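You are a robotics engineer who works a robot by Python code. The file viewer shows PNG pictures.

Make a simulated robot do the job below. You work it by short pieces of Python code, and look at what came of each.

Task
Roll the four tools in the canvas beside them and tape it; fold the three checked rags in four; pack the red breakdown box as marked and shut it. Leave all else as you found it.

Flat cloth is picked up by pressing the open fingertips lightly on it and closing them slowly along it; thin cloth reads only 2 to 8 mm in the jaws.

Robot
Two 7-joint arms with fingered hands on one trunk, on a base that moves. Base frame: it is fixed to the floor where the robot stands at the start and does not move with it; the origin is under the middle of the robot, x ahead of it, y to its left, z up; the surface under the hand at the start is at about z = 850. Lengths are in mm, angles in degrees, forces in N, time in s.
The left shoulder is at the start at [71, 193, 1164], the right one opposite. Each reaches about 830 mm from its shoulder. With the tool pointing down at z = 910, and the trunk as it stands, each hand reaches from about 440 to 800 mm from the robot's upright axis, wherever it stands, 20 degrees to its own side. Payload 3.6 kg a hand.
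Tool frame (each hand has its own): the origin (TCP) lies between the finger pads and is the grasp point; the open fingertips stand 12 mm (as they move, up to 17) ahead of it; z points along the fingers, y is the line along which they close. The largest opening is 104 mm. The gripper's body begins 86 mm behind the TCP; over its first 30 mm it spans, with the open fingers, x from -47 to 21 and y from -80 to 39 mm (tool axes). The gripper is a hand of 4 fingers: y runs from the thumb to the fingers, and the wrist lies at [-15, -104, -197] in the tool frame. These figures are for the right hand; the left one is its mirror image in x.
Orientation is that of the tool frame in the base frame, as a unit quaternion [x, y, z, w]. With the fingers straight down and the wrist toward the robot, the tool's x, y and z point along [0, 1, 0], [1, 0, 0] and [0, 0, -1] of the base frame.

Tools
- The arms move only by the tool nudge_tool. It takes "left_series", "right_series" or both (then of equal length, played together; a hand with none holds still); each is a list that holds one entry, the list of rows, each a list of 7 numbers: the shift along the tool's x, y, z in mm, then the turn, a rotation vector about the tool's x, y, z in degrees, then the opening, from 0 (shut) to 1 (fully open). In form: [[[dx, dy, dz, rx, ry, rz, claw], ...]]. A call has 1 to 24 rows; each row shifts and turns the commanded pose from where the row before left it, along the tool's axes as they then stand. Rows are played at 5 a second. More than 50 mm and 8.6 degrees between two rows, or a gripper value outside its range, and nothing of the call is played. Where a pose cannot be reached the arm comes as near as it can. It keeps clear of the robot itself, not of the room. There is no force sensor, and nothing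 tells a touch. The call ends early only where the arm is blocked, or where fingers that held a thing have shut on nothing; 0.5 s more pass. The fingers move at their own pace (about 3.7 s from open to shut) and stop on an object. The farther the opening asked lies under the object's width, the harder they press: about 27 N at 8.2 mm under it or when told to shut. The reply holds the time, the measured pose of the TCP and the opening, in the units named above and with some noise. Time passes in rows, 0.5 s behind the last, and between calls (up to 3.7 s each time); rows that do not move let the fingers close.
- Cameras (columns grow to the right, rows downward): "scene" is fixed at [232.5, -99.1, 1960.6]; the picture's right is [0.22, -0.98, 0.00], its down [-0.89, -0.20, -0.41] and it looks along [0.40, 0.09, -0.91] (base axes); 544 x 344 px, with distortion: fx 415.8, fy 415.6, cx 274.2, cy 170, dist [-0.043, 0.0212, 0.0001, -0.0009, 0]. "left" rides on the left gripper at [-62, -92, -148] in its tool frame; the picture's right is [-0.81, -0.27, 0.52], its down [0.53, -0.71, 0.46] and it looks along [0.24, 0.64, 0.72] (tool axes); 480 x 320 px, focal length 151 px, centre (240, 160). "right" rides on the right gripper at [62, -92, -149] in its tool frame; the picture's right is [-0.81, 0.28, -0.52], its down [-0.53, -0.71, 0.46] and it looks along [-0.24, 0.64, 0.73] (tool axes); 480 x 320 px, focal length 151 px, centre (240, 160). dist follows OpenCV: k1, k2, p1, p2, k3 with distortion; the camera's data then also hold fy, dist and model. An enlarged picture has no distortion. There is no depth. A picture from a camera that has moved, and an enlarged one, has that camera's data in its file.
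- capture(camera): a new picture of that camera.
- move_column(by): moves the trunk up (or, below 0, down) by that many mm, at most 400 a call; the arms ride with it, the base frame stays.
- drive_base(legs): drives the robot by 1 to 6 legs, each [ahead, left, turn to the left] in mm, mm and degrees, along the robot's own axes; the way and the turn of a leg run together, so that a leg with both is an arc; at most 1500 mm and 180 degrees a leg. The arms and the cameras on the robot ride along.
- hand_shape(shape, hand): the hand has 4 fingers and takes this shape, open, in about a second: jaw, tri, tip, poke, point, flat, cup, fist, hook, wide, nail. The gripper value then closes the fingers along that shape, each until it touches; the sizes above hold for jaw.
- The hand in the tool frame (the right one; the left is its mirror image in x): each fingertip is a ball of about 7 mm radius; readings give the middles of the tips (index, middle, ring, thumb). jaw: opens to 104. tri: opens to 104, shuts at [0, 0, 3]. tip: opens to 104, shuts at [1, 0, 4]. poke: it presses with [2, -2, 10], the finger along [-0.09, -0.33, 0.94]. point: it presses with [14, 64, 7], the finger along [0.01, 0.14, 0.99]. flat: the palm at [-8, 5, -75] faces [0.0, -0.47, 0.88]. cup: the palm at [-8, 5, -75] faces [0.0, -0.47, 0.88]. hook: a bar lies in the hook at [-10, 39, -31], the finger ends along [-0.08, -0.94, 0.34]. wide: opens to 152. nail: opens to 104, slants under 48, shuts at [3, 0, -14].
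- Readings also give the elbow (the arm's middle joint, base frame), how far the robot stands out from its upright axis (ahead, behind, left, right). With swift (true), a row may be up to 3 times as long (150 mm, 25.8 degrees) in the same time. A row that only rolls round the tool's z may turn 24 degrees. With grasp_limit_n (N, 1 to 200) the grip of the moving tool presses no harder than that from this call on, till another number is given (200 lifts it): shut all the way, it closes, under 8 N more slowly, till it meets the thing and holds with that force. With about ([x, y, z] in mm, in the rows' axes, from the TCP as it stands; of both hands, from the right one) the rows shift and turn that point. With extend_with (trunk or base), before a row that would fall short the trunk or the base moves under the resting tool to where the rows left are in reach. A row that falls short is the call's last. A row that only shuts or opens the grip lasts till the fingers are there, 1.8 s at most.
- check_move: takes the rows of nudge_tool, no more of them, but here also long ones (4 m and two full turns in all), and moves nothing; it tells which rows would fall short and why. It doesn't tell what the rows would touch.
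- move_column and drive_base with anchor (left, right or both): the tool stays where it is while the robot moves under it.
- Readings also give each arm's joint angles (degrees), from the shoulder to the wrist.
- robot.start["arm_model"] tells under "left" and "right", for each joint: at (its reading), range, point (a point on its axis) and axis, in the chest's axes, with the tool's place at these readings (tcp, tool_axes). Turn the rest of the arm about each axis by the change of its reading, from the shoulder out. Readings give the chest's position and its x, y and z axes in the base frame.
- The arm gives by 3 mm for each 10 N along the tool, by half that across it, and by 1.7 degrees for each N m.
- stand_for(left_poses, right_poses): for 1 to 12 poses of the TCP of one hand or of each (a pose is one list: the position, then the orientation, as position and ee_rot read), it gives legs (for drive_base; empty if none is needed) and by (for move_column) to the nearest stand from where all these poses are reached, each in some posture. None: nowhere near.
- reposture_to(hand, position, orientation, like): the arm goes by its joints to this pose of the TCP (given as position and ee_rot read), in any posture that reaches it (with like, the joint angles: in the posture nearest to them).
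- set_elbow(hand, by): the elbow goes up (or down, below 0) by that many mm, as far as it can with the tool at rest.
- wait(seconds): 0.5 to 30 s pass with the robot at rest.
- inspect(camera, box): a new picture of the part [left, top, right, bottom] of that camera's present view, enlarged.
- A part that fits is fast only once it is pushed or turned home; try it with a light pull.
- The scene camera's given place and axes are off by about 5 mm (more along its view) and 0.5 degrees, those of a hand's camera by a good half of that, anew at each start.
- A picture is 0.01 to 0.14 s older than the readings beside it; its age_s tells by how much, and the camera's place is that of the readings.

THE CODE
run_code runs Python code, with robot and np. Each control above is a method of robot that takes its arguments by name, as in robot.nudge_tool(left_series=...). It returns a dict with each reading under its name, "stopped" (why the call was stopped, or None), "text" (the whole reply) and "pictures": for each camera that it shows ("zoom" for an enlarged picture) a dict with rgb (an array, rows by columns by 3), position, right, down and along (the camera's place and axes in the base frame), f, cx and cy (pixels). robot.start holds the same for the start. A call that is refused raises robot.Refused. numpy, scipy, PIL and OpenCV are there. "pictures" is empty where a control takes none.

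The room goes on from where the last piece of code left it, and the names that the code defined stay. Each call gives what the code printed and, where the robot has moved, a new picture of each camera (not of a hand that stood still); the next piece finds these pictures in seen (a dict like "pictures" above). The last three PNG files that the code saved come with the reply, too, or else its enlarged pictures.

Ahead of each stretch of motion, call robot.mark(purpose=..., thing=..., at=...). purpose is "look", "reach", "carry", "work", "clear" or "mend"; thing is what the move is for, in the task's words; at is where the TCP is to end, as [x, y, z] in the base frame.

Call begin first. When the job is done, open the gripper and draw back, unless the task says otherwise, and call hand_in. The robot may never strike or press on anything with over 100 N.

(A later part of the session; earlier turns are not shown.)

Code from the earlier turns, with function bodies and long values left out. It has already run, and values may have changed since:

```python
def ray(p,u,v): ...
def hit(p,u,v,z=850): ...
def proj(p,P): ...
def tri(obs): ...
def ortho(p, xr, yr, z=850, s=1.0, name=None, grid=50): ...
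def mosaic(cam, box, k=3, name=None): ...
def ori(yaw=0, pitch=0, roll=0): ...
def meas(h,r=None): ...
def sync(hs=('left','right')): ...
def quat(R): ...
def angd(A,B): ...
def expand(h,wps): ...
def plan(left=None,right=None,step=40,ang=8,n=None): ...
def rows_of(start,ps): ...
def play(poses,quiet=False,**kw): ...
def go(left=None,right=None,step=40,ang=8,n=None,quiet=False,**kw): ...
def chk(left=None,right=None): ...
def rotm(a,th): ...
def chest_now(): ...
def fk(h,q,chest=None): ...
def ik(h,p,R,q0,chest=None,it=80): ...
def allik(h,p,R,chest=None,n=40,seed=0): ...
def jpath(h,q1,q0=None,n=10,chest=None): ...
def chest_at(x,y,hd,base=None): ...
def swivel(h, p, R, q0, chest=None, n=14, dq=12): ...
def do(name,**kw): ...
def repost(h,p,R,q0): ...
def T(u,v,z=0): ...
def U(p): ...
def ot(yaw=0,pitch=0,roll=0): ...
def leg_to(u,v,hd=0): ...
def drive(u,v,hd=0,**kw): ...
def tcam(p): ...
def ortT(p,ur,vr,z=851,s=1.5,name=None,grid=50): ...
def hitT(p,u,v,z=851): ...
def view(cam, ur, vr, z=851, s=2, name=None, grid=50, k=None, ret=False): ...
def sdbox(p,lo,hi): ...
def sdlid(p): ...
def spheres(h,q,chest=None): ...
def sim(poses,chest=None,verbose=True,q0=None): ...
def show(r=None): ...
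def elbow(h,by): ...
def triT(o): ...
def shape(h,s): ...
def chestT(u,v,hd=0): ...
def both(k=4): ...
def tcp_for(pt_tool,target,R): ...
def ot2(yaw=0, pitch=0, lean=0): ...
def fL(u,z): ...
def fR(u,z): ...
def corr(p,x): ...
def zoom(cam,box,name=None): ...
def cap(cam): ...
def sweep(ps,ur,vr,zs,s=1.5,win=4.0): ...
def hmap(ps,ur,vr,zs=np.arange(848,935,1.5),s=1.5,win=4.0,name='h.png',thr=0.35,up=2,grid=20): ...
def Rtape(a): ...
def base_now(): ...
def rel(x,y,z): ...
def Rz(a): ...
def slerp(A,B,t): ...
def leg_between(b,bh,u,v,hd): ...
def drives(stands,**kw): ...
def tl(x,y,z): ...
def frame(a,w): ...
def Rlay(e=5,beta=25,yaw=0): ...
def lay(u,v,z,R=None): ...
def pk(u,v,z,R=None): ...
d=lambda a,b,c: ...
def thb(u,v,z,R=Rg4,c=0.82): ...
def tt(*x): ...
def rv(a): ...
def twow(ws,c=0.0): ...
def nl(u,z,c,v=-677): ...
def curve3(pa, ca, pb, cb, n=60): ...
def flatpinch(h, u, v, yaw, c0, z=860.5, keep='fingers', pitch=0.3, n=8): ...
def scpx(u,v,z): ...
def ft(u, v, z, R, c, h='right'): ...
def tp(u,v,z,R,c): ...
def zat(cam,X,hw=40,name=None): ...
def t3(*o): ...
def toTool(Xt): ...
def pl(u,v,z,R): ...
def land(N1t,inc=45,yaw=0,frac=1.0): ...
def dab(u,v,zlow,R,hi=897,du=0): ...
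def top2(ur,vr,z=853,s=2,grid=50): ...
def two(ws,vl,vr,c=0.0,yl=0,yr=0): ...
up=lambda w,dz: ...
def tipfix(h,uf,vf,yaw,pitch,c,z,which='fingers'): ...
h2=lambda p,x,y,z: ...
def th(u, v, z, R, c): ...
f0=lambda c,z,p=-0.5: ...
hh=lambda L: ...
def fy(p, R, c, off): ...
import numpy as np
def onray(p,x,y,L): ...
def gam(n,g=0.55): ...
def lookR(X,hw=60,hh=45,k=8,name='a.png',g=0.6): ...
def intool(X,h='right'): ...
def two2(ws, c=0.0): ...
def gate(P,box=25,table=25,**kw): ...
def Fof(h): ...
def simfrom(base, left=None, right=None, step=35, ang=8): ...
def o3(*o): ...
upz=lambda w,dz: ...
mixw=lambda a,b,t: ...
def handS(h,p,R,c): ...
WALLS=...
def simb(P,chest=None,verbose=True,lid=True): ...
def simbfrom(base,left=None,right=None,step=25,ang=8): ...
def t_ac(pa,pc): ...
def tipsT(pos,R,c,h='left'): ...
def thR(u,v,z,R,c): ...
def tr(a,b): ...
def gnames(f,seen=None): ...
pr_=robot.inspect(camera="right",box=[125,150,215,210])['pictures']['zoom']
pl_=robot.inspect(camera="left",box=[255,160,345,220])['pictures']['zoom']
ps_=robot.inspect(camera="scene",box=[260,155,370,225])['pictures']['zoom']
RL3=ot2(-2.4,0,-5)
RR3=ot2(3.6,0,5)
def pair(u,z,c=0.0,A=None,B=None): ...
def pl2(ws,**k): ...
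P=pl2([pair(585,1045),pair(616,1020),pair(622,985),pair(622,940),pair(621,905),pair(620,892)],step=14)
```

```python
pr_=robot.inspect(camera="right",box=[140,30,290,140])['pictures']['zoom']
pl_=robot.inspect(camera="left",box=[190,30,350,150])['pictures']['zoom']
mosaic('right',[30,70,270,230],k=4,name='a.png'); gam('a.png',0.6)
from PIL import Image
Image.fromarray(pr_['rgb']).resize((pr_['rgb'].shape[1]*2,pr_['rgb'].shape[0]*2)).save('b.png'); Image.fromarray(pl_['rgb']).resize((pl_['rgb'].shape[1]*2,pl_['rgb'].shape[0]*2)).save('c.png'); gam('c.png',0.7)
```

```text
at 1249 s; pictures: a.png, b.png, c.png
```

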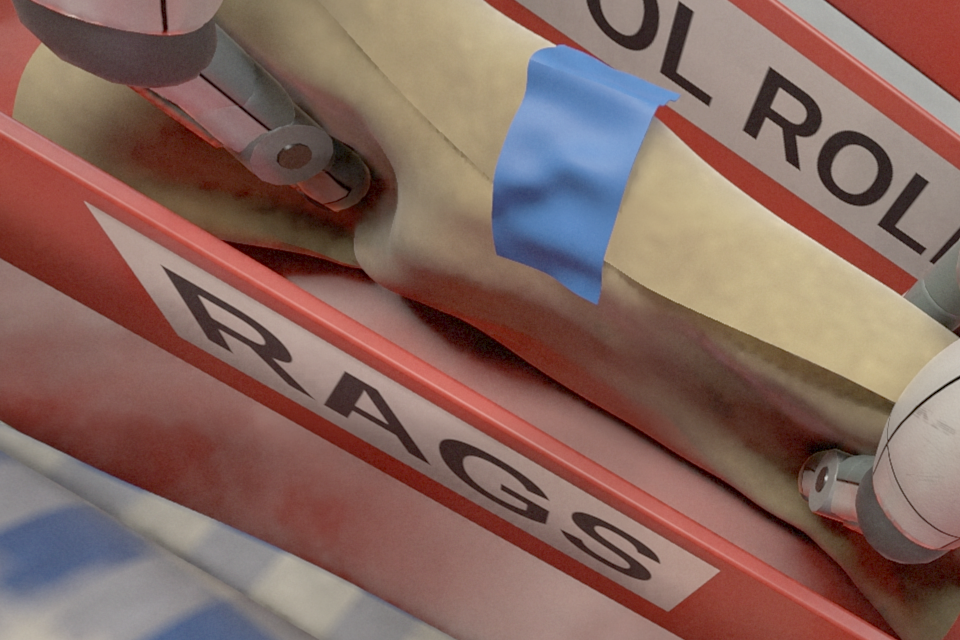

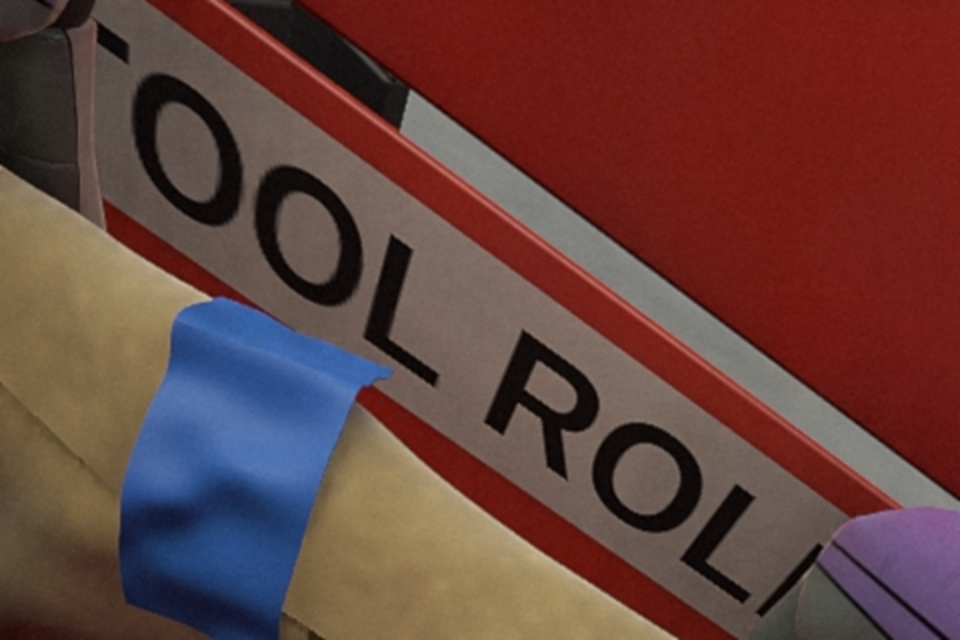

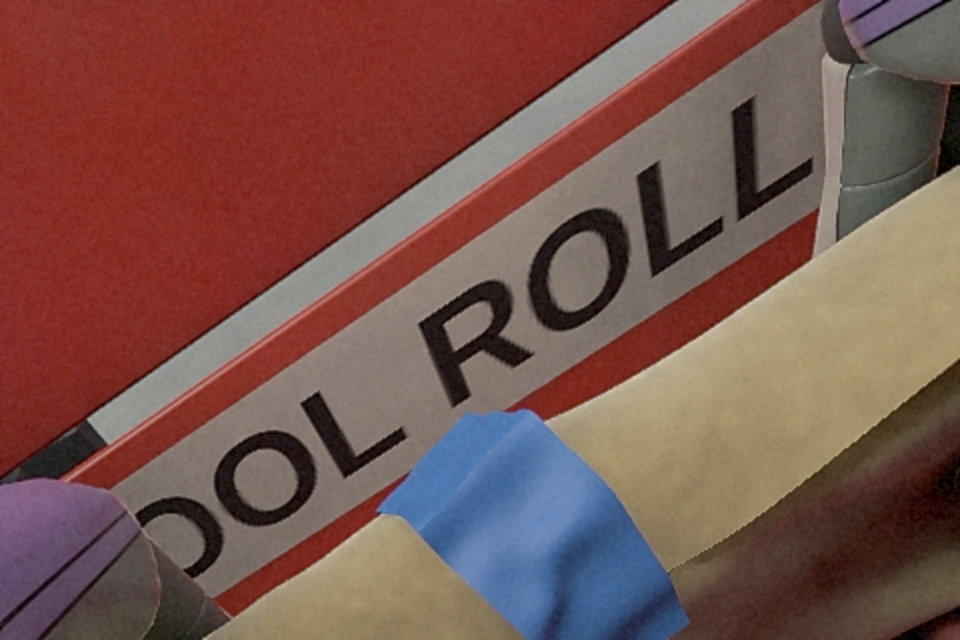

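```python
for a_,b_ in [((524,330),(418,323)),((436,388),(405,440)),((747,604),(724,231))]:
    print(triT([(pr_,a_[0]/2,a_[1]/2),(pl_,b_[0]/2,b_[1]/2)]))
print(WALLS)
for c in (0.2,0.3,0.4):
    P=pl2([pair(619,888,c),pair(619,900,c),pair(619,940,c),pair(619,1000,c)],step=14)
    print(c,simb(P))
```

```text
(array([ 680.07, -209.79,  953.14]), array([1.1, 1.1]))
(array([ 682.41, -197.23,  928.93]), array([1.4, 1.4]))
(array([ 678.97, -275.99,  931.17]), array([1.7, 1.7]))
{'front': ([357, -403, 850], [361, -3, 969]), 'rear': ([683, -403, 850], [687, -3, 969]), 'left': ([357, -7, 850], [687, -3, 969]), 'right': ([357, -403, 850], [687, -399, 969]), 'div': ([567, -403, 850], [571, -3, 927])}
left rows 10 fail None {'rear': (13, 'pip', 3), 'left': (56, 'forearm', 0), 'div': (6, 'thb', 0), 'lid': (19, 'pip', 4)} q [110.  40. -74. 116.  55. -86.  72.] elb [ 415.  167. 1133.]
right rows 10 fail None {'rear': (12, 'pip', 0), 'right': (52, 'body', 0), 'div': (6, 'thb', 0), 'lid': (18, 'pip', 3)} q [111.  43. -75. 116.  57. -83.  69.] elb [ 403. -589. 1138.]
arm-arm 28 OK
0.2 True
left rows 10 fail None {'rear': (10, 'pip', 3), 'left': (56, 'forearm', 0), 'div': (3, 'thb', 0), 'lid': (15, 'pip', 3)} q [110.  40. -74. 116.  55. -86.  72.] elb [ 415.  167. 1133.]
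right rows 10 fail None {'rear': (9, 'pip', 3), 'right': (52, 'body', 0), 'div': (3, 'thb', 0), 'lid': (15, 'pip', 4)} q [111.  43. -75. 116.  57. -83.  69.] elb [ 403. -589. 1138.]
arm-arm 28 NOT OK
0.3 False
left rows 10 fail None {'rear': (6, 'pip', 0), 'left': (56, 'forearm', 0), 'div': (0, 'thb', 0), 'lid': (12, 'pip', 3)} q [110.  40. -74. 116.  55. -86.  72.] elb [ 415.  167. 1133.]
right rows 10 fail None {'rear': (6, 'pip', 3), 'right': (52, 'body', 0), 'div': (0, 'thb', 0), 'lid': (12, 'pip', 4)} q [111.  43. -75. 116.  57. -83.  69.] elb [ 403. -589. 1138.]
arm-arm 28 NOT OK
0.4 False
at 1249 s; pictures: none, as the robot has not moved
```

```python
robot.mark(purpose="clear",thing="tool roll",at=[float(x) for x in T(590,-290,1030)])
P=pl2([pair(620,890,0.0),pair(620,889,0.12),pair(620,889,0.18),pair(620,890,0.24),pair(620,891,0.30)],step=14)
simb(P)
play(P,quiet=True)
show()
r=robot.inspect(camera="right",box=[0,60,320,273])
r=robot.inspect(camera="left",box=[160,50,480,263])
r=robot.inspect(camera="scene",box=[220,140,410,260])
```

```text
left rows 5 fail None {'rear': (9, 'pip', 4), 'left': (56, 'forearm', 1), 'div': (4, 'thb', 4), 'lid': (27, 'fing', 4)} q [ 99.  40. -81. 114.  41. -76.  75.] elb [ 402.  168. 1081.]
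right rows 5 fail None {'rear': (8, 'pip', 4), 'right': (52, 'body', 0), 'div': (4, 'thb', 4), 'lid': (26, 'fing', 4)} q [100.  43. -82. 114.  43. -73.  72.] elb [ 392. -589. 1087.]
arm-arm 28 OK
left uv [ 620.48 -133.08  890.7 ] err [ 0.48  0.92 -0.3 ] 0.2 w 35.7 q [ 99  41 -81 114  41 -76  75] elb [ 400.77  168.97 1081.  ]
right uv [ 619.82 -289.24  890.8 ] err [-0.18  0.76 -0.2 ] 0.4 w 32.5 q [100  43 -82 114  43 -73  72] elb [ 391.47 -588.05 1087.  ]
t 1251.4 base [  87.36 -202.14] -0.3 chest [ 139.83 -203.6  1172.7 ] stopped None
at 1252 s; pictures: scene, right, left, 6136_zoom.png, 6137_zoom.png, 6138_zoom.png
```

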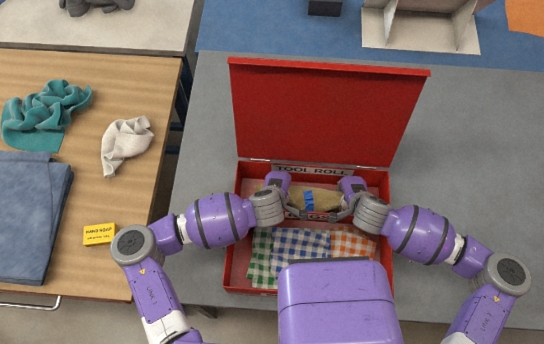

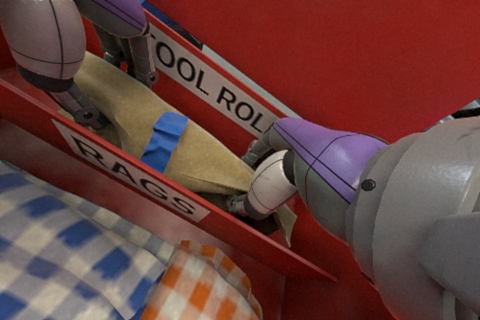

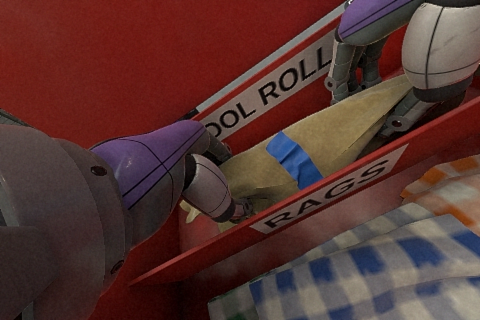

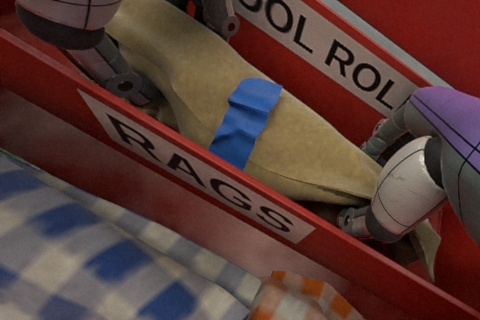

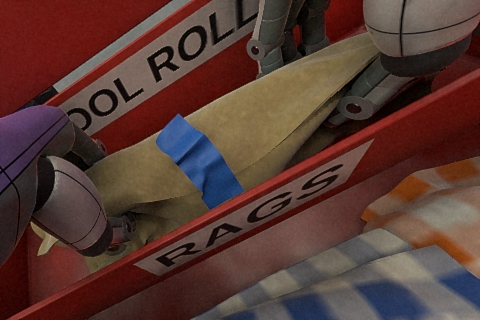

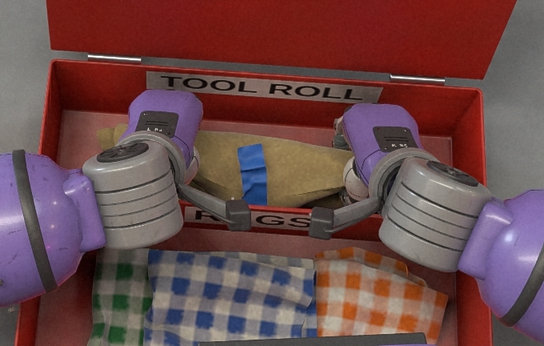

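```python
P=pl2([pair(619.5,897,0.33),pair(619,905,0.37),pair(618,915,0.41),pair(617,927,0.45),pair(615,942,0.48),pair(612,965,0.5),pair(606,990,0.5)],step=16)
print(simb(P))
play(P,quiet=True)
show()
r=robot.inspect(camera="right",box=[40,80,310,260])
r=robot.inspect(camera="left",box=[170,80,440,260])
r=robot.inspect(camera="scene",box=[220,140,410,260])
```

```text
left rows 9 fail None {'rear': (7, 'pip', 3), 'div': (2, 'thip', 2), 'lid': (12, 'pip', 3)} q [109.  41. -74. 119.  54. -87.  74.] elb [ 411.  171. 1127.]
right rows 9 fail None {'rear': (6, 'pip', 3), 'right': (55, 'body', 0), 'div': (2, 'thip', 2), 'lid': (12, 'pip', 3)} q [110.  44. -75. 119.  55. -83.  71.] elb [ 398. -593. 1133.]
arm-arm 28 NOT OK
False
left uv [ 606.07 -132.72  990.  ] err [0.07 1.28 0.  ] 0.2 w 51.0 q [109  41 -74 119  54 -86  74] elb [ 409.43  172.72 1128.  ]
right uv [ 605.32 -289.47  990.  ] err [-0.68  0.53  0.  ] 0.4 w 50.4 q [110  44 -75 119  55 -84  71] elb [ 398.91 -592.31 1132.  ]
t 1254.7 base [  87.36 -202.14] -0.3 chest [ 139.63 -203.57 1173.  ] stopped None
at 1255 s; pictures: scene, right, left, 6141_zoom.png, 6142_zoom.png, 6143_zoom.png
```

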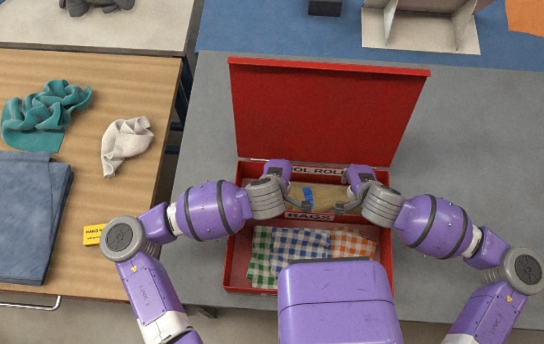

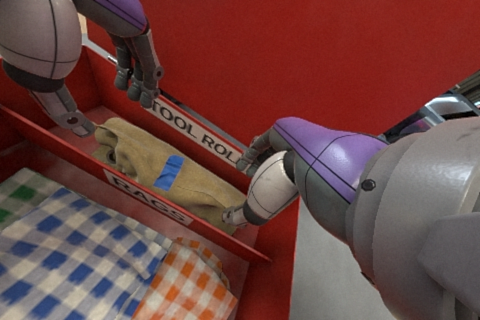

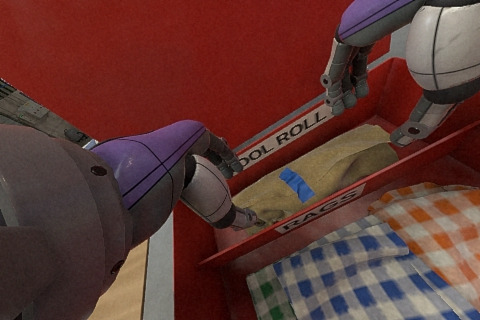

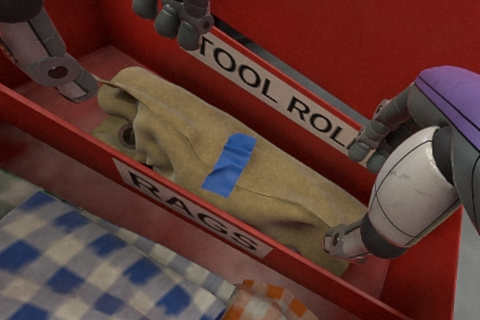

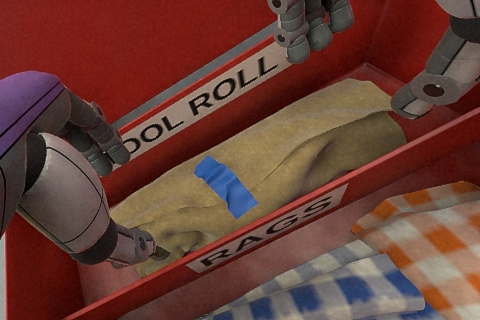

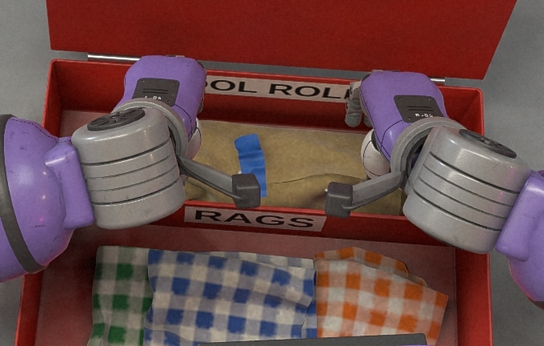

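```python
mosaic('right',[85,105,255,245],k=6,name='a.png'); gam('a.png',0.65)
mosaic('left',[220,115,410,245],k=6,name='b.png'); gam('b.png',0.6)
zr=robot.inspect(camera="right",box=[146,148,194,196])['pictures']['zoom']
zl=robot.inspect(camera="left",box=[272,160,320,208])['pictures']['zoom']
zs_=robot.inspect(camera="scene",box=[293,182,323,212])['pictures']['zoom']
ims=[Image.fromarray(z['rgb']) for z in (zr,zl,zs_)]
print([i.size for i in ims])
Wd=sum(i.size[0] for i in ims); Hh=max(i.size[1] for i in ims)
im=Image.new('RGB',(Wd,Hh)); x0=0
for i in ims: im.paste(i,(x0,0)); x0+=i.size[0]
im=im.resize((int(Wd*1.5),int(Hh*1.5)),Image.LANCZOS); im.save('c.png'); gam('c.png',0.65)
```

```text
[(480, 320), (480, 320), (544, 346)]
at 1255 s; pictures: a.png, b.png
```

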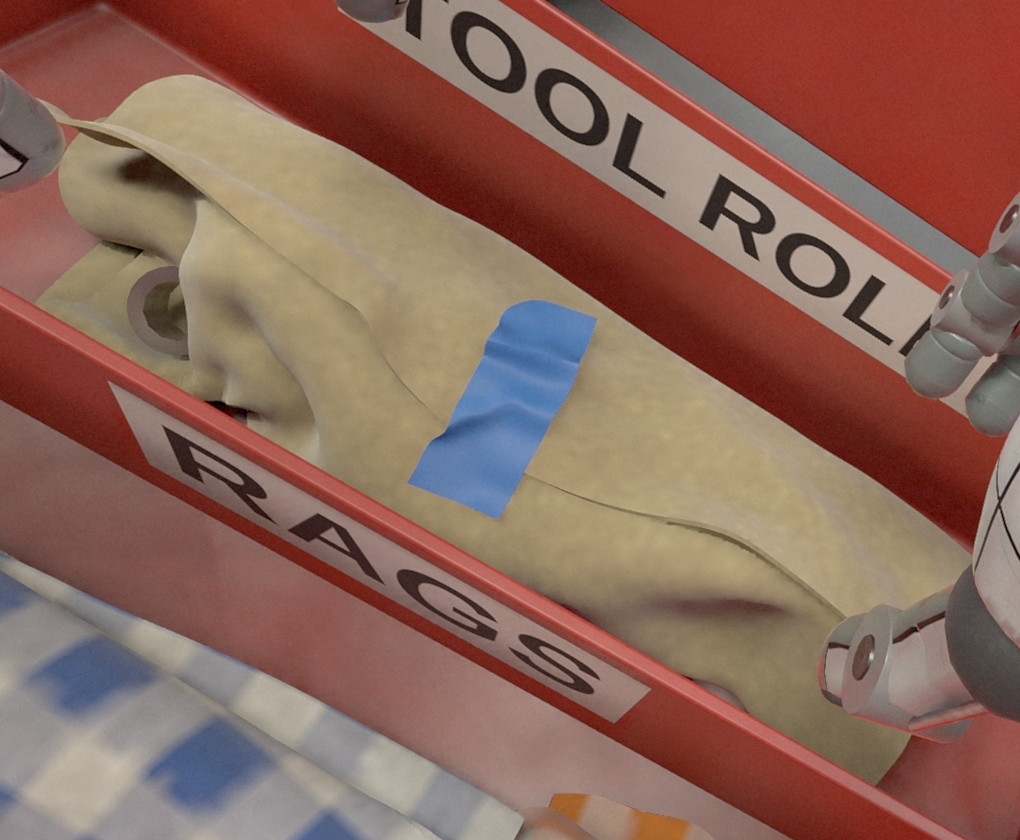

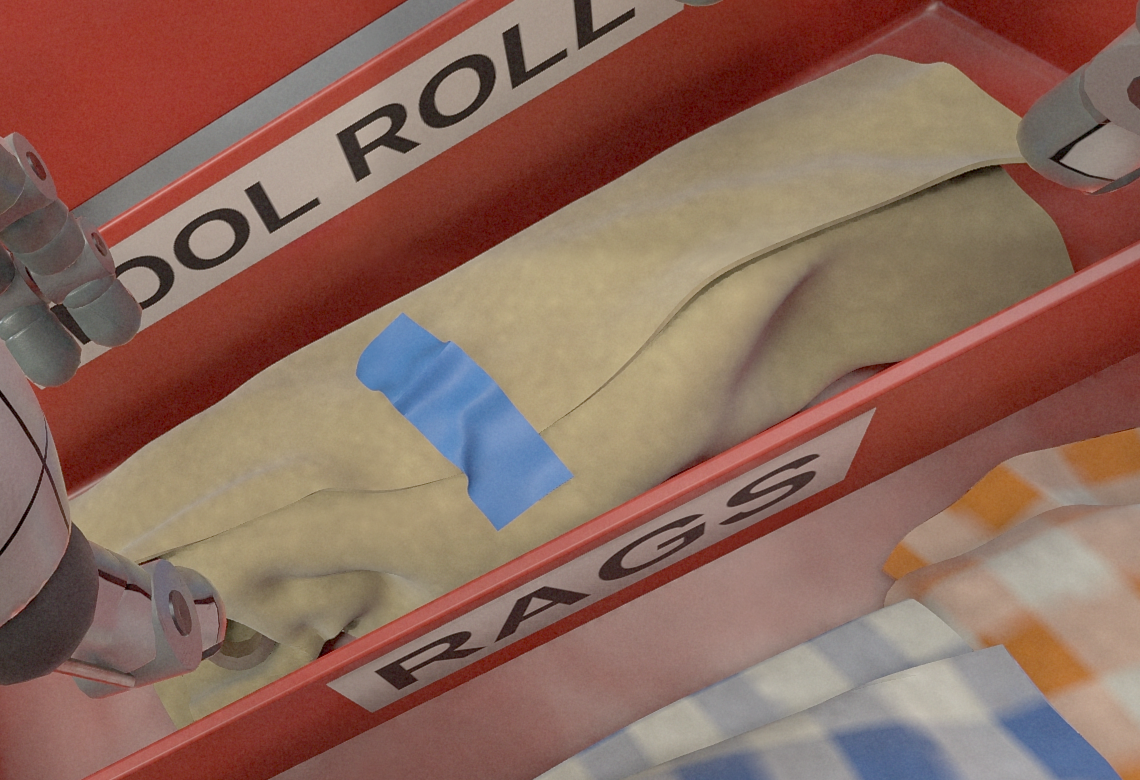

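```python
for z,n in ((zr,'a.png'),(zl,'b.png'),(zs_,'c.png')):
    Image.fromarray(z['rgb']).resize((z['rgb'].shape[1]*2,z['rgb'].shape[0]*2),Image.LANCZOS).save(n); gam(n,0.7)
cR=robot.capture(camera="right")['pictures']['right']; cL=robot.capture(camera="left")['pictures']['left']
def tr(a,b): 
    X,e=triT([(cR,85+a[0]/6,105+a[1]/6),(cL,220+b[0]/6,115+b[1]/6)]); return np.round(X,1),np.round(e,1)
for nm,a_,b_ in [('nearL',(408,483),(500,530)),('nearR',(501,518),(572,478)),('farR',(597,320),(402,313)),('farL',(522,302),(357,370)),('seamR',(525,474),(541,433)),('seamL',(447,427),(466,479)),('ring',(170,310),(240,640))]:
    print(nm,*tr(a_,b_))
```

```text
nearL [ 586.9 -189.8  898.8] [2. 2.]
nearR [ 591.4 -212.4  895.4] [2.5 2.5]
farR [ 650.1 -200.6  906.5] [1.8 1.8]
farL [ 643.3 -181.1  903.9] [2.3 2.3]
seamR [ 601.2 -211.6  904.9] [2. 2.]
seamL [ 600.1 -189.6  906.8] [2.7 2.7]
ring [ 598.9 -112.7  884.1] [2.9 2.9]
at 1255 s; pictures: a.png, b.png, c.png
```

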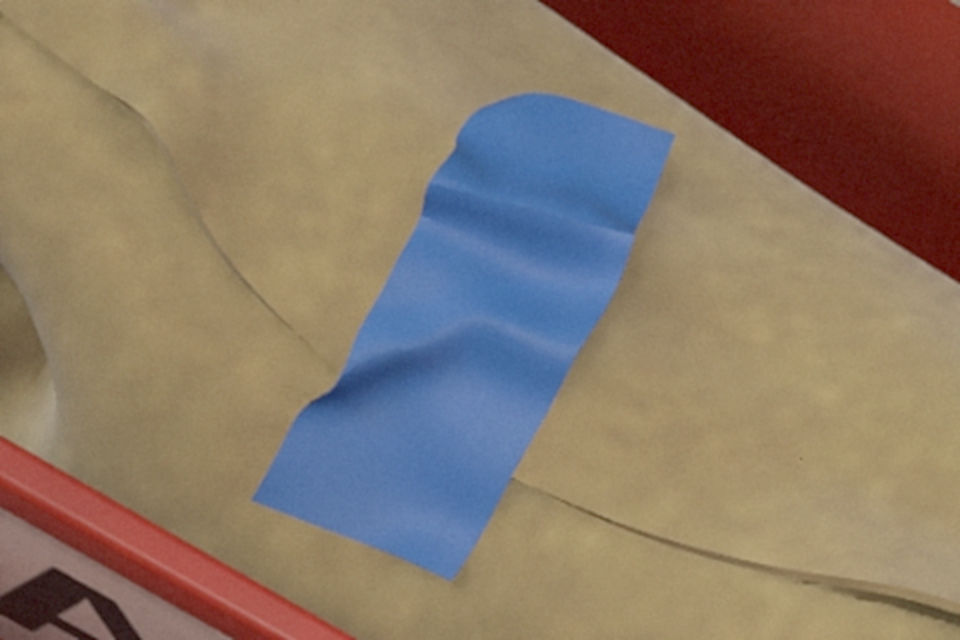

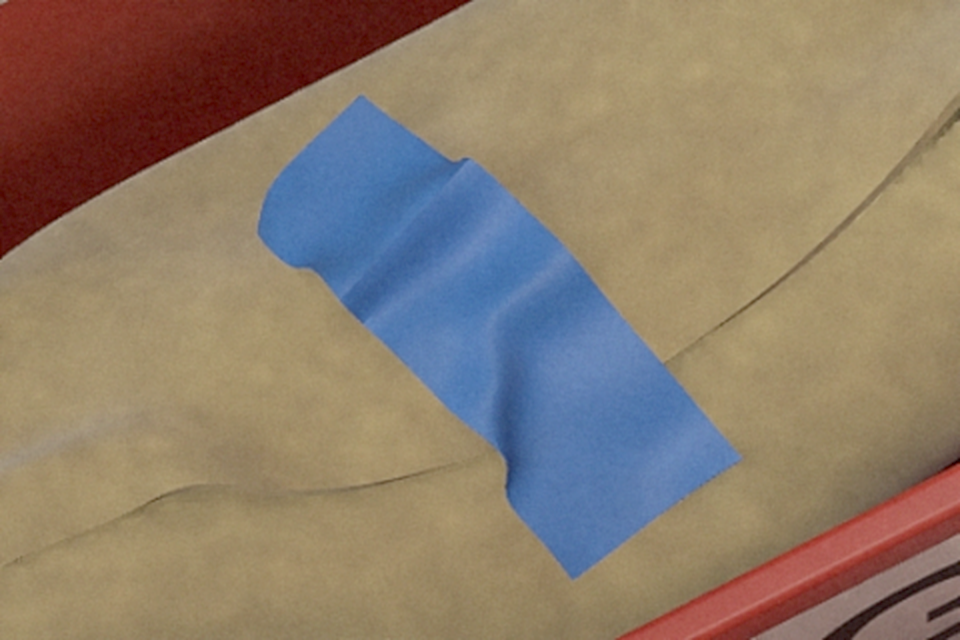

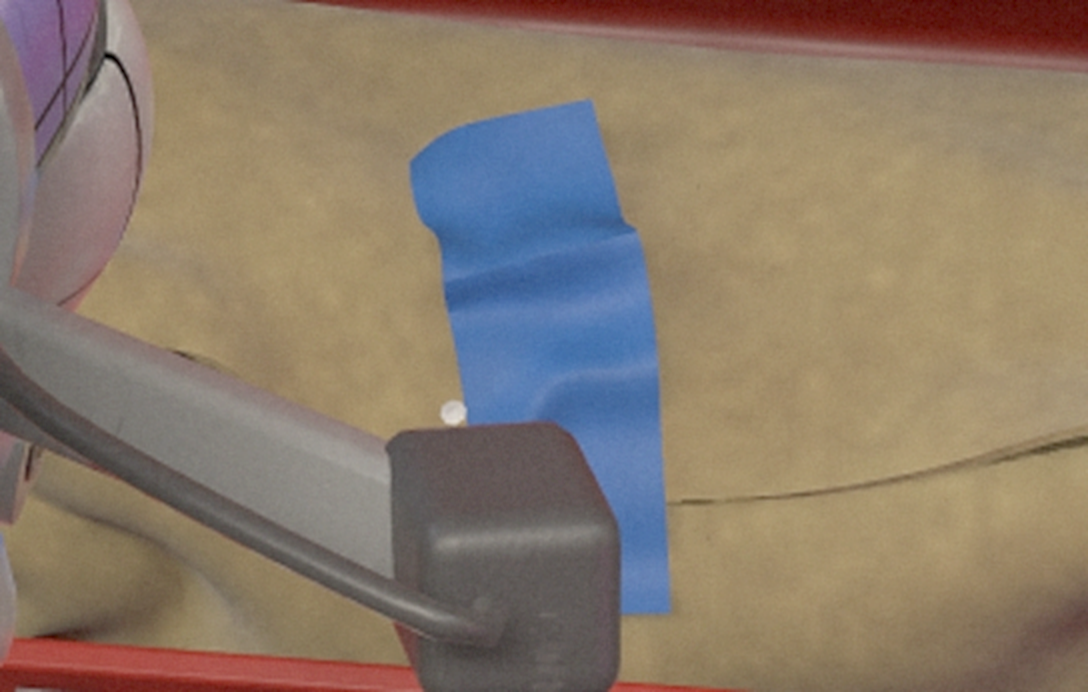

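```python
HING=np.array([689.,0,967.])
def er(ph): p=np.radians(ph); return np.array([-np.cos(p),0,np.sin(p)])
def nn(ph): p=np.radians(ph); return np.array([np.sin(p),0,np.cos(p)])
RtM=np.column_stack([d(1,0,0),d(0,1,0),d(0,0,1)])
def lidpose(ph,r,vth,c,z0,noff=-7.0):
    z0=np.array(z0,float); z0/=np.linalg.norm(z0)
    n=nn(ph); y=n-(n@z0)*z0; y/=np.linalg.norm(y); x=np.cross(y,z0)
    Rm=RtM@np.column_stack([x,y,z0])
    X=HING+r*er(ph)+noff*n; X[1]=vth
    off=np.array([0,-8-52*c,3-c])
    return (T(*X)-Rm@off,Rm,c)
for r_l,za,zb in [(270,(0,.87,-.5),(0,.92,-.38)),(270,(0.15,.8,-.6),(0.3,.88,-.38)),(290,(0.1,.8,-.6),(0.2,.9,-.38))]:
    zf=lambda ph:(np.array(za)*ph/102+np.array(zb)*(1-ph/102))
    W=[(T(600,-380,1060),ot2(3,0,15),0.45),(T(670,-470,1170),lidpose(102,r_l,-450,0.4,za)[1],0.4),lidpose(102,r_l,-450,0.4,za,-20),lidpose(102,r_l,-386,0.4,za,-20)]+[lidpose(ph,r_l,-386,0.14,zf(ph)) for ph in (102,90,75,60,45,30,15,4)]
    P=plan(right=W,step=30)
    print(r_l,za,zb); simb(P,lid=False)
    P=plan(right=W[:4],step=30); simb(P,lid=False)
```

```text
270 (0, 0.87, -0.5) (0, 0.92, -0.38)
right rows 37 fail None {'front': (48, 'thip', 36), 'rear': (47, 'tip', 0), 'right': (-1, 'thip', 36)} q [ 17.  44.  11. 110. 148. -79. -78.] elb [ 140. -617.  942.]
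arm-arm 61 NOT OK
right rows 17 fail None {'rear': (47, 'tip', 0), 'right': (53, 'tip', 1)} q [121.  43. -57.  61. 104. -69.  48.] elb [ 399. -593. 1191.]
arm-arm 61 OK
270 (0.15, 0.8, -0.6) (0.3, 0.88, -0.38)
right rows 37 fail 33 {'front': (36, 'thb', 36), 'rear': (47, 'tip', 0), 'right': (-1, 'thip', 36)} q [ 168.  138. -145.  129.  150.  -60.  -81.] elb [  29. -615.  979.]
arm-arm 61 NOT OK
right rows 17 fail None {'rear': (47, 'tip', 0), 'right': (53, 'tip', 1)} q [121.  47. -57.  73.  92. -65.  58.] elb [ 386. -608. 1190.]
arm-arm 61 OK
290 (0.1, 0.8, -0.6) (0.2, 0.9, -0.38)
right rows 39 fail 36 {'front': (25, 'thip', 38), 'rear': (47, 'tip', 0), 'right': (0, 'thip', 38)} q [ 168.  137. -145.  128.  151.  -66.  -81.] elb [  32. -620.  983.]
arm-arm 61 NOT OK
right rows 18 fail None {'rear': (47, 'tip', 0), 'right': (53, 'tip', 1)} q [125.  43. -57.  65.  95. -69.  53.] elb [ 398. -591. 1207.]
arm-arm 61 OK
at 1255 s; pictures: none, as the robot has not moved
```

```python
print(np.array(robot.start['arm_model']['right']['range']).tolist())
for r_l,za,zb in [(230,(0,.87,-.5),(0,.92,-.38)),(230,(0,.87,-.5),(0,.88,-.47)),(230,(0,.87,-.5),(-0.15,.9,-.42)),(200,(0,.87,-.5),(0,.91,-.42)),(230,(0,.87,-.5),(0.2,.88,-.45))]:
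    zf=lambda ph:(np.array(za)*ph/102+np.array(zb)*(1-ph/102))
    W=[(T(600,-380,1060),ot2(3,0,15),0.45),(T(660,-470,1140),lidpose(102,r_l,-450,0.4,za)[1],0.4),lidpose(102,r_l,-450,0.4,za,-20),lidpose(102,r_l,-386,0.4,za,-20)]+[lidpose(ph,r_l,-386,0.14,zf(ph)) for ph in (102,90,75,60,45,30,15,5)]
    print(r_l,za,zb)
    for k in (8,10,12):
        P=plan(right=W[:k],step=30); simb(P,lid=False)
```

```text
[[-66.0, 170.0], [-23.0, 147.0], [-147.0, 147.0], [2.0, 144.0], [-164.0, 164.0], [-115.0, 115.0], [-172.0, 172.0]]
230 (0, 0.87, -0.5) (0, 0.92, -0.38)
right rows 26 fail None {'rear': (47, 'tip', 0), 'right': (53, 'tip', 1)} q [ 77.  76. -35. 110. 139. -37.   3.] elb [ 240. -695. 1121.]
arm-arm 61 OK
right rows 32 fail None {'rear': (47, 'tip', 0), 'right': (53, 'tip', 1)} q [ 25.  67.   4. 116. 161. -48. -54.] elb [ 177. -685. 1044.]
arm-arm 61 OK
right rows 37 fail None {'rear': (47, 'tip', 0), 'right': (1, 'thip', 36)} q [ 27.  50.  -1. 103. 153. -75. -82.] elb [ 178. -636.  962.]
arm-arm 61 NOT OK
230 (0, 0.87, -0.5) (0, 0.88, -0.47)
right rows 26 fail None {'rear': (47, 'tip', 0), 'right': (53, 'tip', 1)} q [ 81.  76. -37. 110. 136. -38.   6.] elb [ 241. -696. 1126.]
arm-arm 61 OK
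right rows 32 fail None {'rear': (47, 'tip', 0), 'right': (53, 'tip', 1)} q [ 25.  72.   4. 117. 161. -46. -53.] elb [ 177. -694. 1067.]
arm-arm 61 OK
right rows 37 fail None {'rear': (47, 'tip', 0), 'right': (2, 'thip', 36)} q [ 27.  55.  -2. 106. 152. -72. -82.] elb [ 180. -651.  983.]
arm-arm 61 NOT OK
230 (0, 0.87, -0.5) (-0.15, 0.9, -0.42)
right rows 26 fail None {'rear': (47, 'tip', 0), 'right': (53, 'tip', 1)} q [ 80.  73. -35. 107. 138. -43.   4.] elb [ 253. -691. 1116.]
arm-arm 61 OK
right rows 32 fail None {'rear': (47, 'tip', 0), 'right': (53, 'tip', 1)} q [ 37.  69.  -7. 111. 162. -55. -53.] elb [ 200. -687. 1055.]
arm-arm 61 OK
right rows 37 fail None {'rear': (47, 'tip', 0), 'right': (1, 'thip', 36)} q [ 37.  52. -11.  98. 155. -82. -81.] elb [ 213. -640.  976.]
arm-arm 61 NOT OK
200 (0, 0.87, -0.5) (0, 0.91, -0.42)
right rows 23 fail None {'rear': (47, 'tip', 0), 'right': (53, 'tip', 1)} q [ 76.  73. -36. 107. 137. -38.   1.] elb [ 250. -690. 1109.]
arm-arm 61 OK
right rows 27 fail None {'rear': (47, 'tip', 0), 'right': (53, 'tip', 1)} q [ 37.  69. -10. 110. 162. -48. -57.] elb [ 200. -686. 1052.]
arm-arm 61 OK
right rows 32 fail None {'rear': (47, 'tip', 0), 'right': (-1, 'thip', 31)} q [ 36.  54. -11.  98. 155. -74. -85.] elb [ 209. -644.  979.]
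arm-arm 61 NOT OK
230 (0, 0.87, -0.5) (0.2, 0.88, -0.45)
right rows 26 fail None {'rear': (47, 'tip', 0), 'right': (53, 'tip', 1)} q [ 79.  80. -38. 114. 135. -31.   7.] elb [ 225. -701. 1136.]
arm-arm 61 OK
right rows 32 fail None {'rear': (47, 'tip', 0), 'right': (53, 'tip', 1)} q [ 13.  66.  17. 124. 153. -39. -48.] elb [ 149. -685. 1042.]
arm-arm 61 OK
right rows 37 fail None {'rear': (47, 'tip', 0), 'right': (2, 'thip', 36)} q [ 14.  48.  11. 114. 146. -63. -79.] elb [ 133. -631.  957.]
arm-arm 61 NOT OK
at 1255 s; pictures: none, as the robot has not moved
```

```python
import io,contextlib,re
def zsch(za,zm,zb):
    def f(ph):
        return np.array([np.interp(ph,[0,45,102],[zb[i],zm[i],za[i]]) for i in range(3)])
    return f
def trial(r_l,za,zm,zb):
    zf=zsch(za,zm,zb)
    W=[(T(600,-380,1060),ot2(3,0,15),0.45),(T(660,-470,1140),lidpose(102,r_l,-450,0.4,za)[1],0.4),lidpose(102,r_l,-450,0.4,za,-20),lidpose(102,r_l,-386,0.4,za,-20)]+[lidpose(ph,r_l,-386,0.14,zf(ph)) for ph in (102,90,75,60,45,30,15,5)]
    print(r_l,za,zm,zb)
    for k in (5,8,9,10,11,12):
        P=plan(right=W[:k],step=30)
        s=io.StringIO()
        with contextlib.redirect_stdout(s): simb(P,lid=False)
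        l=s.getvalue().split('\n')[0]
        print('   ',re.search(r'fail \S+',l).group(0),l[l.index(' q '):], l[l.index('{'):l.index('}')] if k==12 else '')
trial(230,(0.05,.8,-.6),(0.3,.78,-.55),(0.25,.86,-.45))
trial(230,(0.05,.8,-.6),(0.35,.7,-.62),(0.35,.8,-.48))
trial(200,(0.05,.8,-.6),(0.35,.72,-.6),(0.4,.8,-.45))
```

```text
230 (0.05, 0.8, -0.6) (0.3, 0.78, -0.55) (0.25, 0.86, -0.45)
    fail None  q [118.  48. -58.  73.  97. -65.  52.] elb [ 384. -612. 1175.] 
    fail None  q [ 92.  85. -50. 123. 109. -24.  31.] elb [ 207. -705. 1158.] 
    fail None  q [102.  96. -73. 132. 162. -10. -36.] elb [ 151. -709. 1174.] 
    fail None  q [ 167.  107. -143.  132.  162.  -23.  -59.] elb [ 123. -700. 1093.] 
    fail 32  q [ 168.  115. -145.  128.  162.  -41.  -75.] elb [  98. -687. 1061.] 
    fail 32  q [ 168.  117. -145.  124.  162.  -52.  -85.] elb [  89. -681. 1050.] {'rear': (47, 'tip', 0), 'right': (2, 'thip', 36)
230 (0.05, 0.8, -0.6) (0.35, 0.7, -0.62) (0.35, 0.8, -0.48)
    fail None  q [118.  48. -58.  73.  97. -65.  52.] elb [ 384. -612. 1175.] 
    fail None  q [ 97.  85. -52. 125.  96. -27.  43.] elb [ 208. -705. 1162.] 
    fail None  q [ 92.  97. -59. 136. 102.  -8.  24.] elb [ 147. -709. 1184.] 
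    fail None  q [ 149.  105. -126.  137.  158.  -14.  -55.] elb [ 114. -704. 1119.] 
    fail 33  q [ 161.  114. -145.  133.  162.  -30.  -80.] elb [  87. -687. 1068.] 
    fail 33  q [ 158.  117. -145.  131.  162.  -39.  -93.] elb [  71. -681. 1063.] {'rear': (47, 'tip', 0), 'right': (2, 'thip', 35)
200 (0.05, 0.8, -0.6) (0.35, 0.72, -0.6) (0.4, 0.8, -0.45)
    fail None  q [114.  51. -59.  78.  97. -61.  53.] elb [ 373. -622. 1160.] 
    fail None  q [ 92.  83. -53. 123.  96. -22.  39.] elb [ 216. -704. 1153.] 
    fail None  q [ 89.  93. -62. 132. 116.  -5.   5.] elb [ 168. -709. 1172.] 
    fail 26  q [ 168.  103. -145.  131.  162.  -15.  -60.] elb [ 138. -704. 1107.] 
    fail 26  q [ 168.  112. -145.  128.  162.  -32.  -75.] elb [ 107. -691. 1070.] 
    fail 26  q [ 168.  116. -145.  125.  162.  -42.  -85.] elb [  93. -683. 1054.] {'rear': (47, 'tip', 0), 'right': (-1, 'thip', 30)
at 1255 s; pictures: none, as the robot has not moved
```

```python
def lidpose2(ph,r,vth,c,z0,rho,noff=-7.0):
    z0=np.array(z0,float); z0/=np.linalg.norm(z0)
    y0=np.array([1.,0,0]); y0=y0-(y0@z0)*z0; y0/=np.linalg.norm(y0); x0=np.cross(y0,z0)
    y=y0*np.cos(np.radians(rho))+x0*np.sin(np.radians(rho)); x=np.cross(y,z0)
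    Rm=RtM@np.column_stack([x,y,z0])
    X=HING+r*er(ph)+noff*nn(ph); X[1]=vth
    return (T(*X)-Rm@np.array([0,-8-52*c,3-c]),Rm,c)
def gaps(w,ph):
    t=tipsT(w[0],w[1],w[2],'right'); return np.round((t-HING)@nn(ph),1),np.round(t[:,1],0)
def arc(r_l,za,zb,r0,r1,phs,vth=-386,gap=20):
    out=[]
    for ph in phs:
        f=(102-ph)/97; z0=np.array(za)*(1-f)+np.array(zb)*f; rho=r0+(r1-r0)*f
        for c in np.arange(0.12,0.7,0.01):
            w=lidpose2(ph,r_l,vth,c,z0,rho)
            if gaps(w,ph)[0][:3].min()>=gap-4: break
        out.append(w)
    return out
phs=(102,90,75,60,45,30,15,5)
for r_l,za,zb,r0,r1 in [(230,(0,.87,-.5),(0,.9,-.44),-5,53),(260,(0,.87,-.5),(0,.9,-.44),-5,53),(230,(0,.87,-.5),(-0.1,.9,-.42),-5,60)]:
    A_=arc(r_l,za,zb,r0,r1,phs)
    pre=lidpose2(102,r_l,-450,0.4,za,r0,-20)
    W=[(T(600,-380,1060),ot2(3,0,15),0.45),(T(660,-470,1140),pre[1],0.4),pre,lidpose2(102,r_l,-386,0.4,za,r0,-20)]+A_
    print(r_l,za,zb,r0,r1)
    for k in (5,7,8,9,10,11,12):
        P=plan(right=W[:k],step=30)
        s=io.StringIO()
        with contextlib.redirect_stdout(s): simb(P,lid=False)
        l=s.getvalue().split('\n')[0]
        print('   ',phs[k-5],round(W[k-1][2],2),re.search(r'fail \S+',l).group(0),l[l.index(' q '):],gaps(W[k-1],phs[k-5]), l[l.index('{'):l.index('}')] if k==12 else '')
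```

```text
230 (0, 0.87, -0.5) (0, 0.9, -0.44) -5 53
    102 0.12 fail None  q [115.  48. -57.  70. 108. -61.  43.] elb [ 382. -614. 1164.] (array([19.7, 21.4, 23.5, -7. ]), array([-383., -392., -403., -386.])) 
    75 0.12 fail None  q [100.  68. -49. 100. 118. -47.  34.] elb [ 293. -677. 1137.] (array([20.3, 19.7, 20.6, -7. ]), array([-380., -388., -399., -386.])) 
    60 0.12 fail None  q [ 85.  78. -42. 112. 132. -37.  16.] elb [ 235. -698. 1137.] (array([20., 18., 18., -7.]), array([-378., -385., -396., -386.])) 
    45 0.14 fail None  q [ 53.  88. -22. 120. 162. -29. -22.] elb [ 188. -708. 1156.] (array([21.2, 17.7, 16.6, -7. ]), array([-376., -383., -393., -386.])) 
    30 0.18 fail None  q [ 10.  75.  17. 123. 155. -35. -33.] elb [ 158. -700. 1086.] (array([23.7, 18.6, 16.2, -7. ]), array([-374., -379., -389., -386.])) 
    15 0.24 fail None  q [ 11.  64.  12. 120. 152. -44. -47.] elb [ 142. -679. 1030.] (array([27.3, 20.4, 16.4, -7. ]), array([-370., -375., -383., -386.])) 
    5 0.28 fail None  q [ 13.  58.   7. 115. 150. -51. -56.] elb [ 140. -662.  998.] (array([29.2, 21.1, 16. , -7. ]), array([-368., -372., -380., -386.])) {'rear': (47, 'tip', 0), 'right': (4, 'thip', 32)
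260 (0, 0.87, -0.5) (0, 0.9, -0.44) -5 53
    102 0.12 fail None  q [119.  45. -57.  65. 107. -64.  43.] elb [ 392. -602. 1181.] (array([19.7, 21.4, 23.5, -7. ]), array([-383., -392., -403., -386.])) 
    75 0.12 fail None  q [104.  67. -48. 100. 117. -50.  38.] elb [ 295. -677. 1147.] (array([20.3, 19.7, 20.6, -7. ]), array([-380., -388., -399., -386.])) 
    60 0.12 fail None  q [ 89.  81. -42. 114. 132. -38.  20.] elb [ 227. -701. 1148.] (array([20., 18., 18., -7.]), array([-378., -385., -396., -386.])) 
    45 0.14 fail None  q [116.  93. -82. 124. 162. -30. -18.] elb [ 167. -709. 1167.] (array([21.2, 17.7, 16.6, -7. ]), array([-376., -383., -393., -386.])) 
    30 0.18 fail None  q [ 164.  103. -138.  128.  162.  -34.  -36.] elb [ 134. -704. 1111.] (array([23.7, 18.6, 16.2, -7. ]), array([-374., -379., -389., -386.])) 
    15 0.24 fail 34  q [ 168.  110. -145.  126.  162.  -44.  -50.] elb [ 113. -694. 1077.] (array([27.3, 20.4, 16.4, -7. ]), array([-370., -375., -383., -386.])) 
    5 0.28 fail 34  q [ 168.  114. -145.  123.  162.  -51.  -57.] elb [ 102. -689. 1064.] (array([29.2, 21.1, 16. , -7. ]), array([-368., -372., -380., -386.])) {'front': (56, 'thip', 37), 'rear': (47, 'tip', 0), 'right': (6, 'thip', 37)
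230 (0, 0.87, -0.5) (-0.1, 0.9, -0.42) -5 60
    102 0.12 fail None  q [115.  48. -57.  70. 108. -61.  43.] elb [ 382. -614. 1164.] (array([19.7, 21.4, 23.5, -7. ]), array([-383., -392., -403., -386.])) 
    75 0.12 fail None  q [ 99.  66. -47.  98. 121. -49.  30.] elb [ 298. -674. 1133.] (array([20. , 20. , 21.5, -7. ]), array([-379., -386., -397., -386.])) 
    60 0.12 fail None  q [ 83.  76. -39. 109. 136. -40.  10.] elb [ 245. -695. 1127.] (array([19.5, 18.3, 19.2, -7. ]), array([-377., -384., -394., -386.])) 
    45 0.12 fail None  q [ 60.  84. -28. 116. 162. -36. -25.] elb [ 200. -706. 1139.] (array([18.8, 16.2, 16.1, -7. ]), array([-375., -381., -390., -386.])) 
    30 0.16 fail None  q [ 22.  76.   4. 118. 162. -42. -41.] elb [ 176. -700. 1087.] (array([21.7, 17.5, 16.1, -7. ]), array([-372., -377., -385., -386.])) 
    15 0.21 fail None  q [ 20.  66.   2. 114. 158. -52. -54.] elb [ 165. -681. 1032.] (array([25.2, 19.3, 16.3, -7. ]), array([-369., -373., -379., -386.])) 
    5 0.25 fail None  q [ 23.  59.  -3. 109. 155. -60. -63.] elb [ 168. -664. 1000.] (array([28. , 20.9, 16.7, -7. ]), array([-367., -369., -375., -386.])) {'rear': (47, 'tip', 0), 'right': (3, 'thip', 32)
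at 1255 s; pictures: none, as the robot has not moved
```

```python
def tryb(base,r_l,za,zb,r0,r1,ks=(5,8,9,10,12)):
    A_=arc(r_l,za,zb,r0,r1,phs)
    pre=lidpose2(102,r_l,-450,0.4,za,r0,-20)
    W=[(T(590,-400,1060),ot2(3,0,15),0.45),(T(660,-470,1140),pre[1],0.4),pre,lidpose2(102,r_l,-386,0.4,za,r0,-20)]+A_
    print(base,r_l,za,zb,r0,r1)
    for k in ks:
        s=io.StringIO()
        with contextlib.redirect_stdout(s): simbfrom(base,right=W[:k])
        l=s.getvalue().split('\n')[0]
        print('   ',phs[k-5],round(W[k-1][2],2),re.search(r'fail \S+',l).group(0),l[l.index(' q '):])
for base in [(30,-202,0),(30,-290,0),(87,-310,0),(30,-100,0)]:
    tryb(base,230,(0,.87,-.5),(0,.9,-.44),-5,53)
tryb((87,-202,0),230,(0,.87,-.5),(0,.88,-.47),-15,40)
tryb((87,-202,0),180,(0,.87,-.5),(0,.88,-.47),-10,45)
```

```text
(30, -202, 0) 230 (0, 0.87, -0.5) (0, 0.9, -0.44) -5 53
    102 0.12 fail None  q [119.  35. -56.  44. 107. -66.  30.] elb [ 369. -555. 1183.]
    60 0.12 fail None  q [ 88.  66. -41.  99. 124. -44.  17.] elb [ 235. -674. 1111.]
    45 0.14 fail None  q [ 69.  73. -31. 108. 139. -37.  -5.] elb [ 188. -690. 1100.]
    30 0.18 fail None  q [ 47.  74. -17. 112. 153. -37. -31.] elb [ 156. -693. 1080.]
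    5 0.28 fail None  q [ 33.  60. -11. 105. 154. -51. -58.] elb [ 140. -663. 1005.]
(30, -290, 0) 230 (0, 0.87, -0.5) (0, 0.9, -0.44) -5 53
    102 0.12 fail None  q [116.  31. -54.  55.  98. -60.  44.] elb [ 381. -622. 1169.]
    60 0.12 fail None  q [ 91.  58. -44. 107. 103. -39.  38.] elb [ 273. -737. 1099.]
    45 0.14 fail None  q [ 77.  64. -38. 116. 111. -30.  21.] elb [ 231. -755. 1077.]
    30 0.18 fail None  q [ 57.  63. -27. 120. 123. -27.  -5.] elb [ 196. -756. 1041.]
    5 0.28 fail None  q [ 37.  47. -14. 113. 131. -42. -42.] elb [ 158. -708.  952.]
(87, -310, 0) 230 (0, 0.87, -0.5) (0, 0.9, -0.44) -5 53
    102 0.12 fail None  q [112.  40. -55.  79.  93. -57.  60.] elb [ 413. -684. 1153.]
    60 0.12 fail None  q [ 92.  65. -47. 121.  95. -33.  53.] elb [ 301. -778. 1113.]
    45 0.14 fail None  q [ 79.  73. -45. 130. 102. -19.  35.] elb [ 257. -796. 1108.]
    30 0.18 fail None  q [ 53.  73. -30. 134. 125. -15.  -4.] elb [ 224. -798. 1077.]
    5 0.28 fail None  q [ 25.  51. -12. 126. 131. -34. -44.] elb [ 174. -743.  962.]
(30, -100, 0) 230 (0, 0.87, -0.5) (0, 0.9, -0.44) -5 53
    102 0.12 fail 18  q [121.  30. -21.  22.  79. -83.  13.] elb [ 374. -441. 1202.]
    60 0.12 fail 18  q [ 74.  46.   5.  83. 103. -82.  16.] elb [ 274. -520. 1034.]
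    45 0.14 fail 18  q [ 59.  44.  17.  92. 109. -82.   6.] elb [ 235. -516.  989.]
    30 0.18 fail 18  q [ 48.  38.  25.  95. 113. -85.  -7.] elb [ 205. -498.  950.]
    5 0.28 fail 18  q [ 41.  30.  29.  88. 117. -94. -33.] elb [ 184. -460.  911.]
(87, -202, 0) 230 (0, 0.87, -0.5) (0, 0.88, -0.47) -15 40
    102 0.12 fail None  q [117.  48. -59.  70. 104. -65.  54.] elb [ 385. -610. 1173.]
    60 0.17 fail None  q [ 94.  79. -49. 113. 121. -40.  37.] elb [ 237. -698. 1148.]
    45 0.21 fail None  q [ 82.  90. -49. 122. 144. -28.   6.] elb [ 185. -708. 1166.]
    30 0.28 fail None  q [ 141.   96. -118.  126.  162.  -26.  -27.] elb [ 158. -709. 1149.]
    5 0.44 fail 37  q [ 158.  106. -145.  127.  162.  -33.  -52.] elb [ 120. -701. 1102.]
(87, -202, 0) 180 (0, 0.87, -0.5) (0, 0.88, -0.47) -10 45
    102 0.12 fail None  q [110.  53. -60.  77. 107. -57.  48.] elb [ 365. -629. 1146.]
    60 0.14 fail None  q [ 86.  76. -48. 109. 126. -36.  21.] elb [ 250. -693. 1127.]
    45 0.18 fail None  q [ 71.  81. -42. 114. 145. -29.  -7.] elb [ 218. -701. 1129.]
    30 0.23 fail None  q [ 46.  82. -25. 116. 162. -30. -35.] elb [ 200. -703. 1117.]
    5 0.37 fail None  q [ 31.  68. -15. 109. 159. -42. -56.] elb [ 191. -682. 1042.]
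at 1255 s; pictures: none, as the robot has not moved
```

```python
robot.mark(purpose="reach",thing="lid of the red breakdown box",at=[float(x) for x in lidpose2(102,230,-386,0.4,(0,.87,-.5),-5,-20)[0]])
Lw=[(T(585,-95,1050),ot2(-3,0,-5),0.55),(T(510,70,1075),ot2(0,3,-5),0.7),(T(420,205,1070),ot2(5,5,-5),0.8)]
Rw=[(T(600,-310,1045),ot2(3,0,12),0.45),(T(605,-370,1085),ot2(3,0,24),0.42),(T(615,-420,1115),ot2(2,0,36),0.4)]
P=plan(left=Lw,right=Rw,step=35)
if simb(P):
    play(P,quiet=True)
    drive(30,-290,0)
r=robot.inspect(camera="scene",box=[215,140,405,305])
r=robot.inspect(camera="scene",box=[215,45,445,175])
```

```text
left rows 14 fail None {'rear': (52, 'tip', 0), 'lid': (43, 'pip', 0)} q [114. 122. -67. 134.  95. -61.  22.] elb [  19.  269. 1186.]
right rows 14 fail None {'rear': (48, 'tip', 0), 'lid': (38, 'pip', 0)} q [106.  70. -56. 107.  96. -63.  46.] elb [ 283. -683. 1152.]
arm-arm 54 OK
leg [-57.13 -88.01   0.3 ]
left uv [ 360.84  121.61 1070.2 ] err [0. 0. 0.] 0.0 w 83.8 q [116 122 -68 134  95 -62  22] elb [ -40.08  183.05 1180.  ]
right uv [ 558.83 -503.22 1115.8 ] err [0. 0. 0.] 0.0 w 42.0 q [107  70 -56 107  96 -63  46] elb [ 228.75 -767.84 1153.  ]
t 1259.8 base [  31.37 -291.47] 0.0 chest [  82.58 -289.91 1171.9 ] stopped None
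base uv [  31.37 -291.47    0.  ] 0.0
at 1260 s; pictures: scene, right, left, 6170_zoom.png, 6171_zoom.png
```

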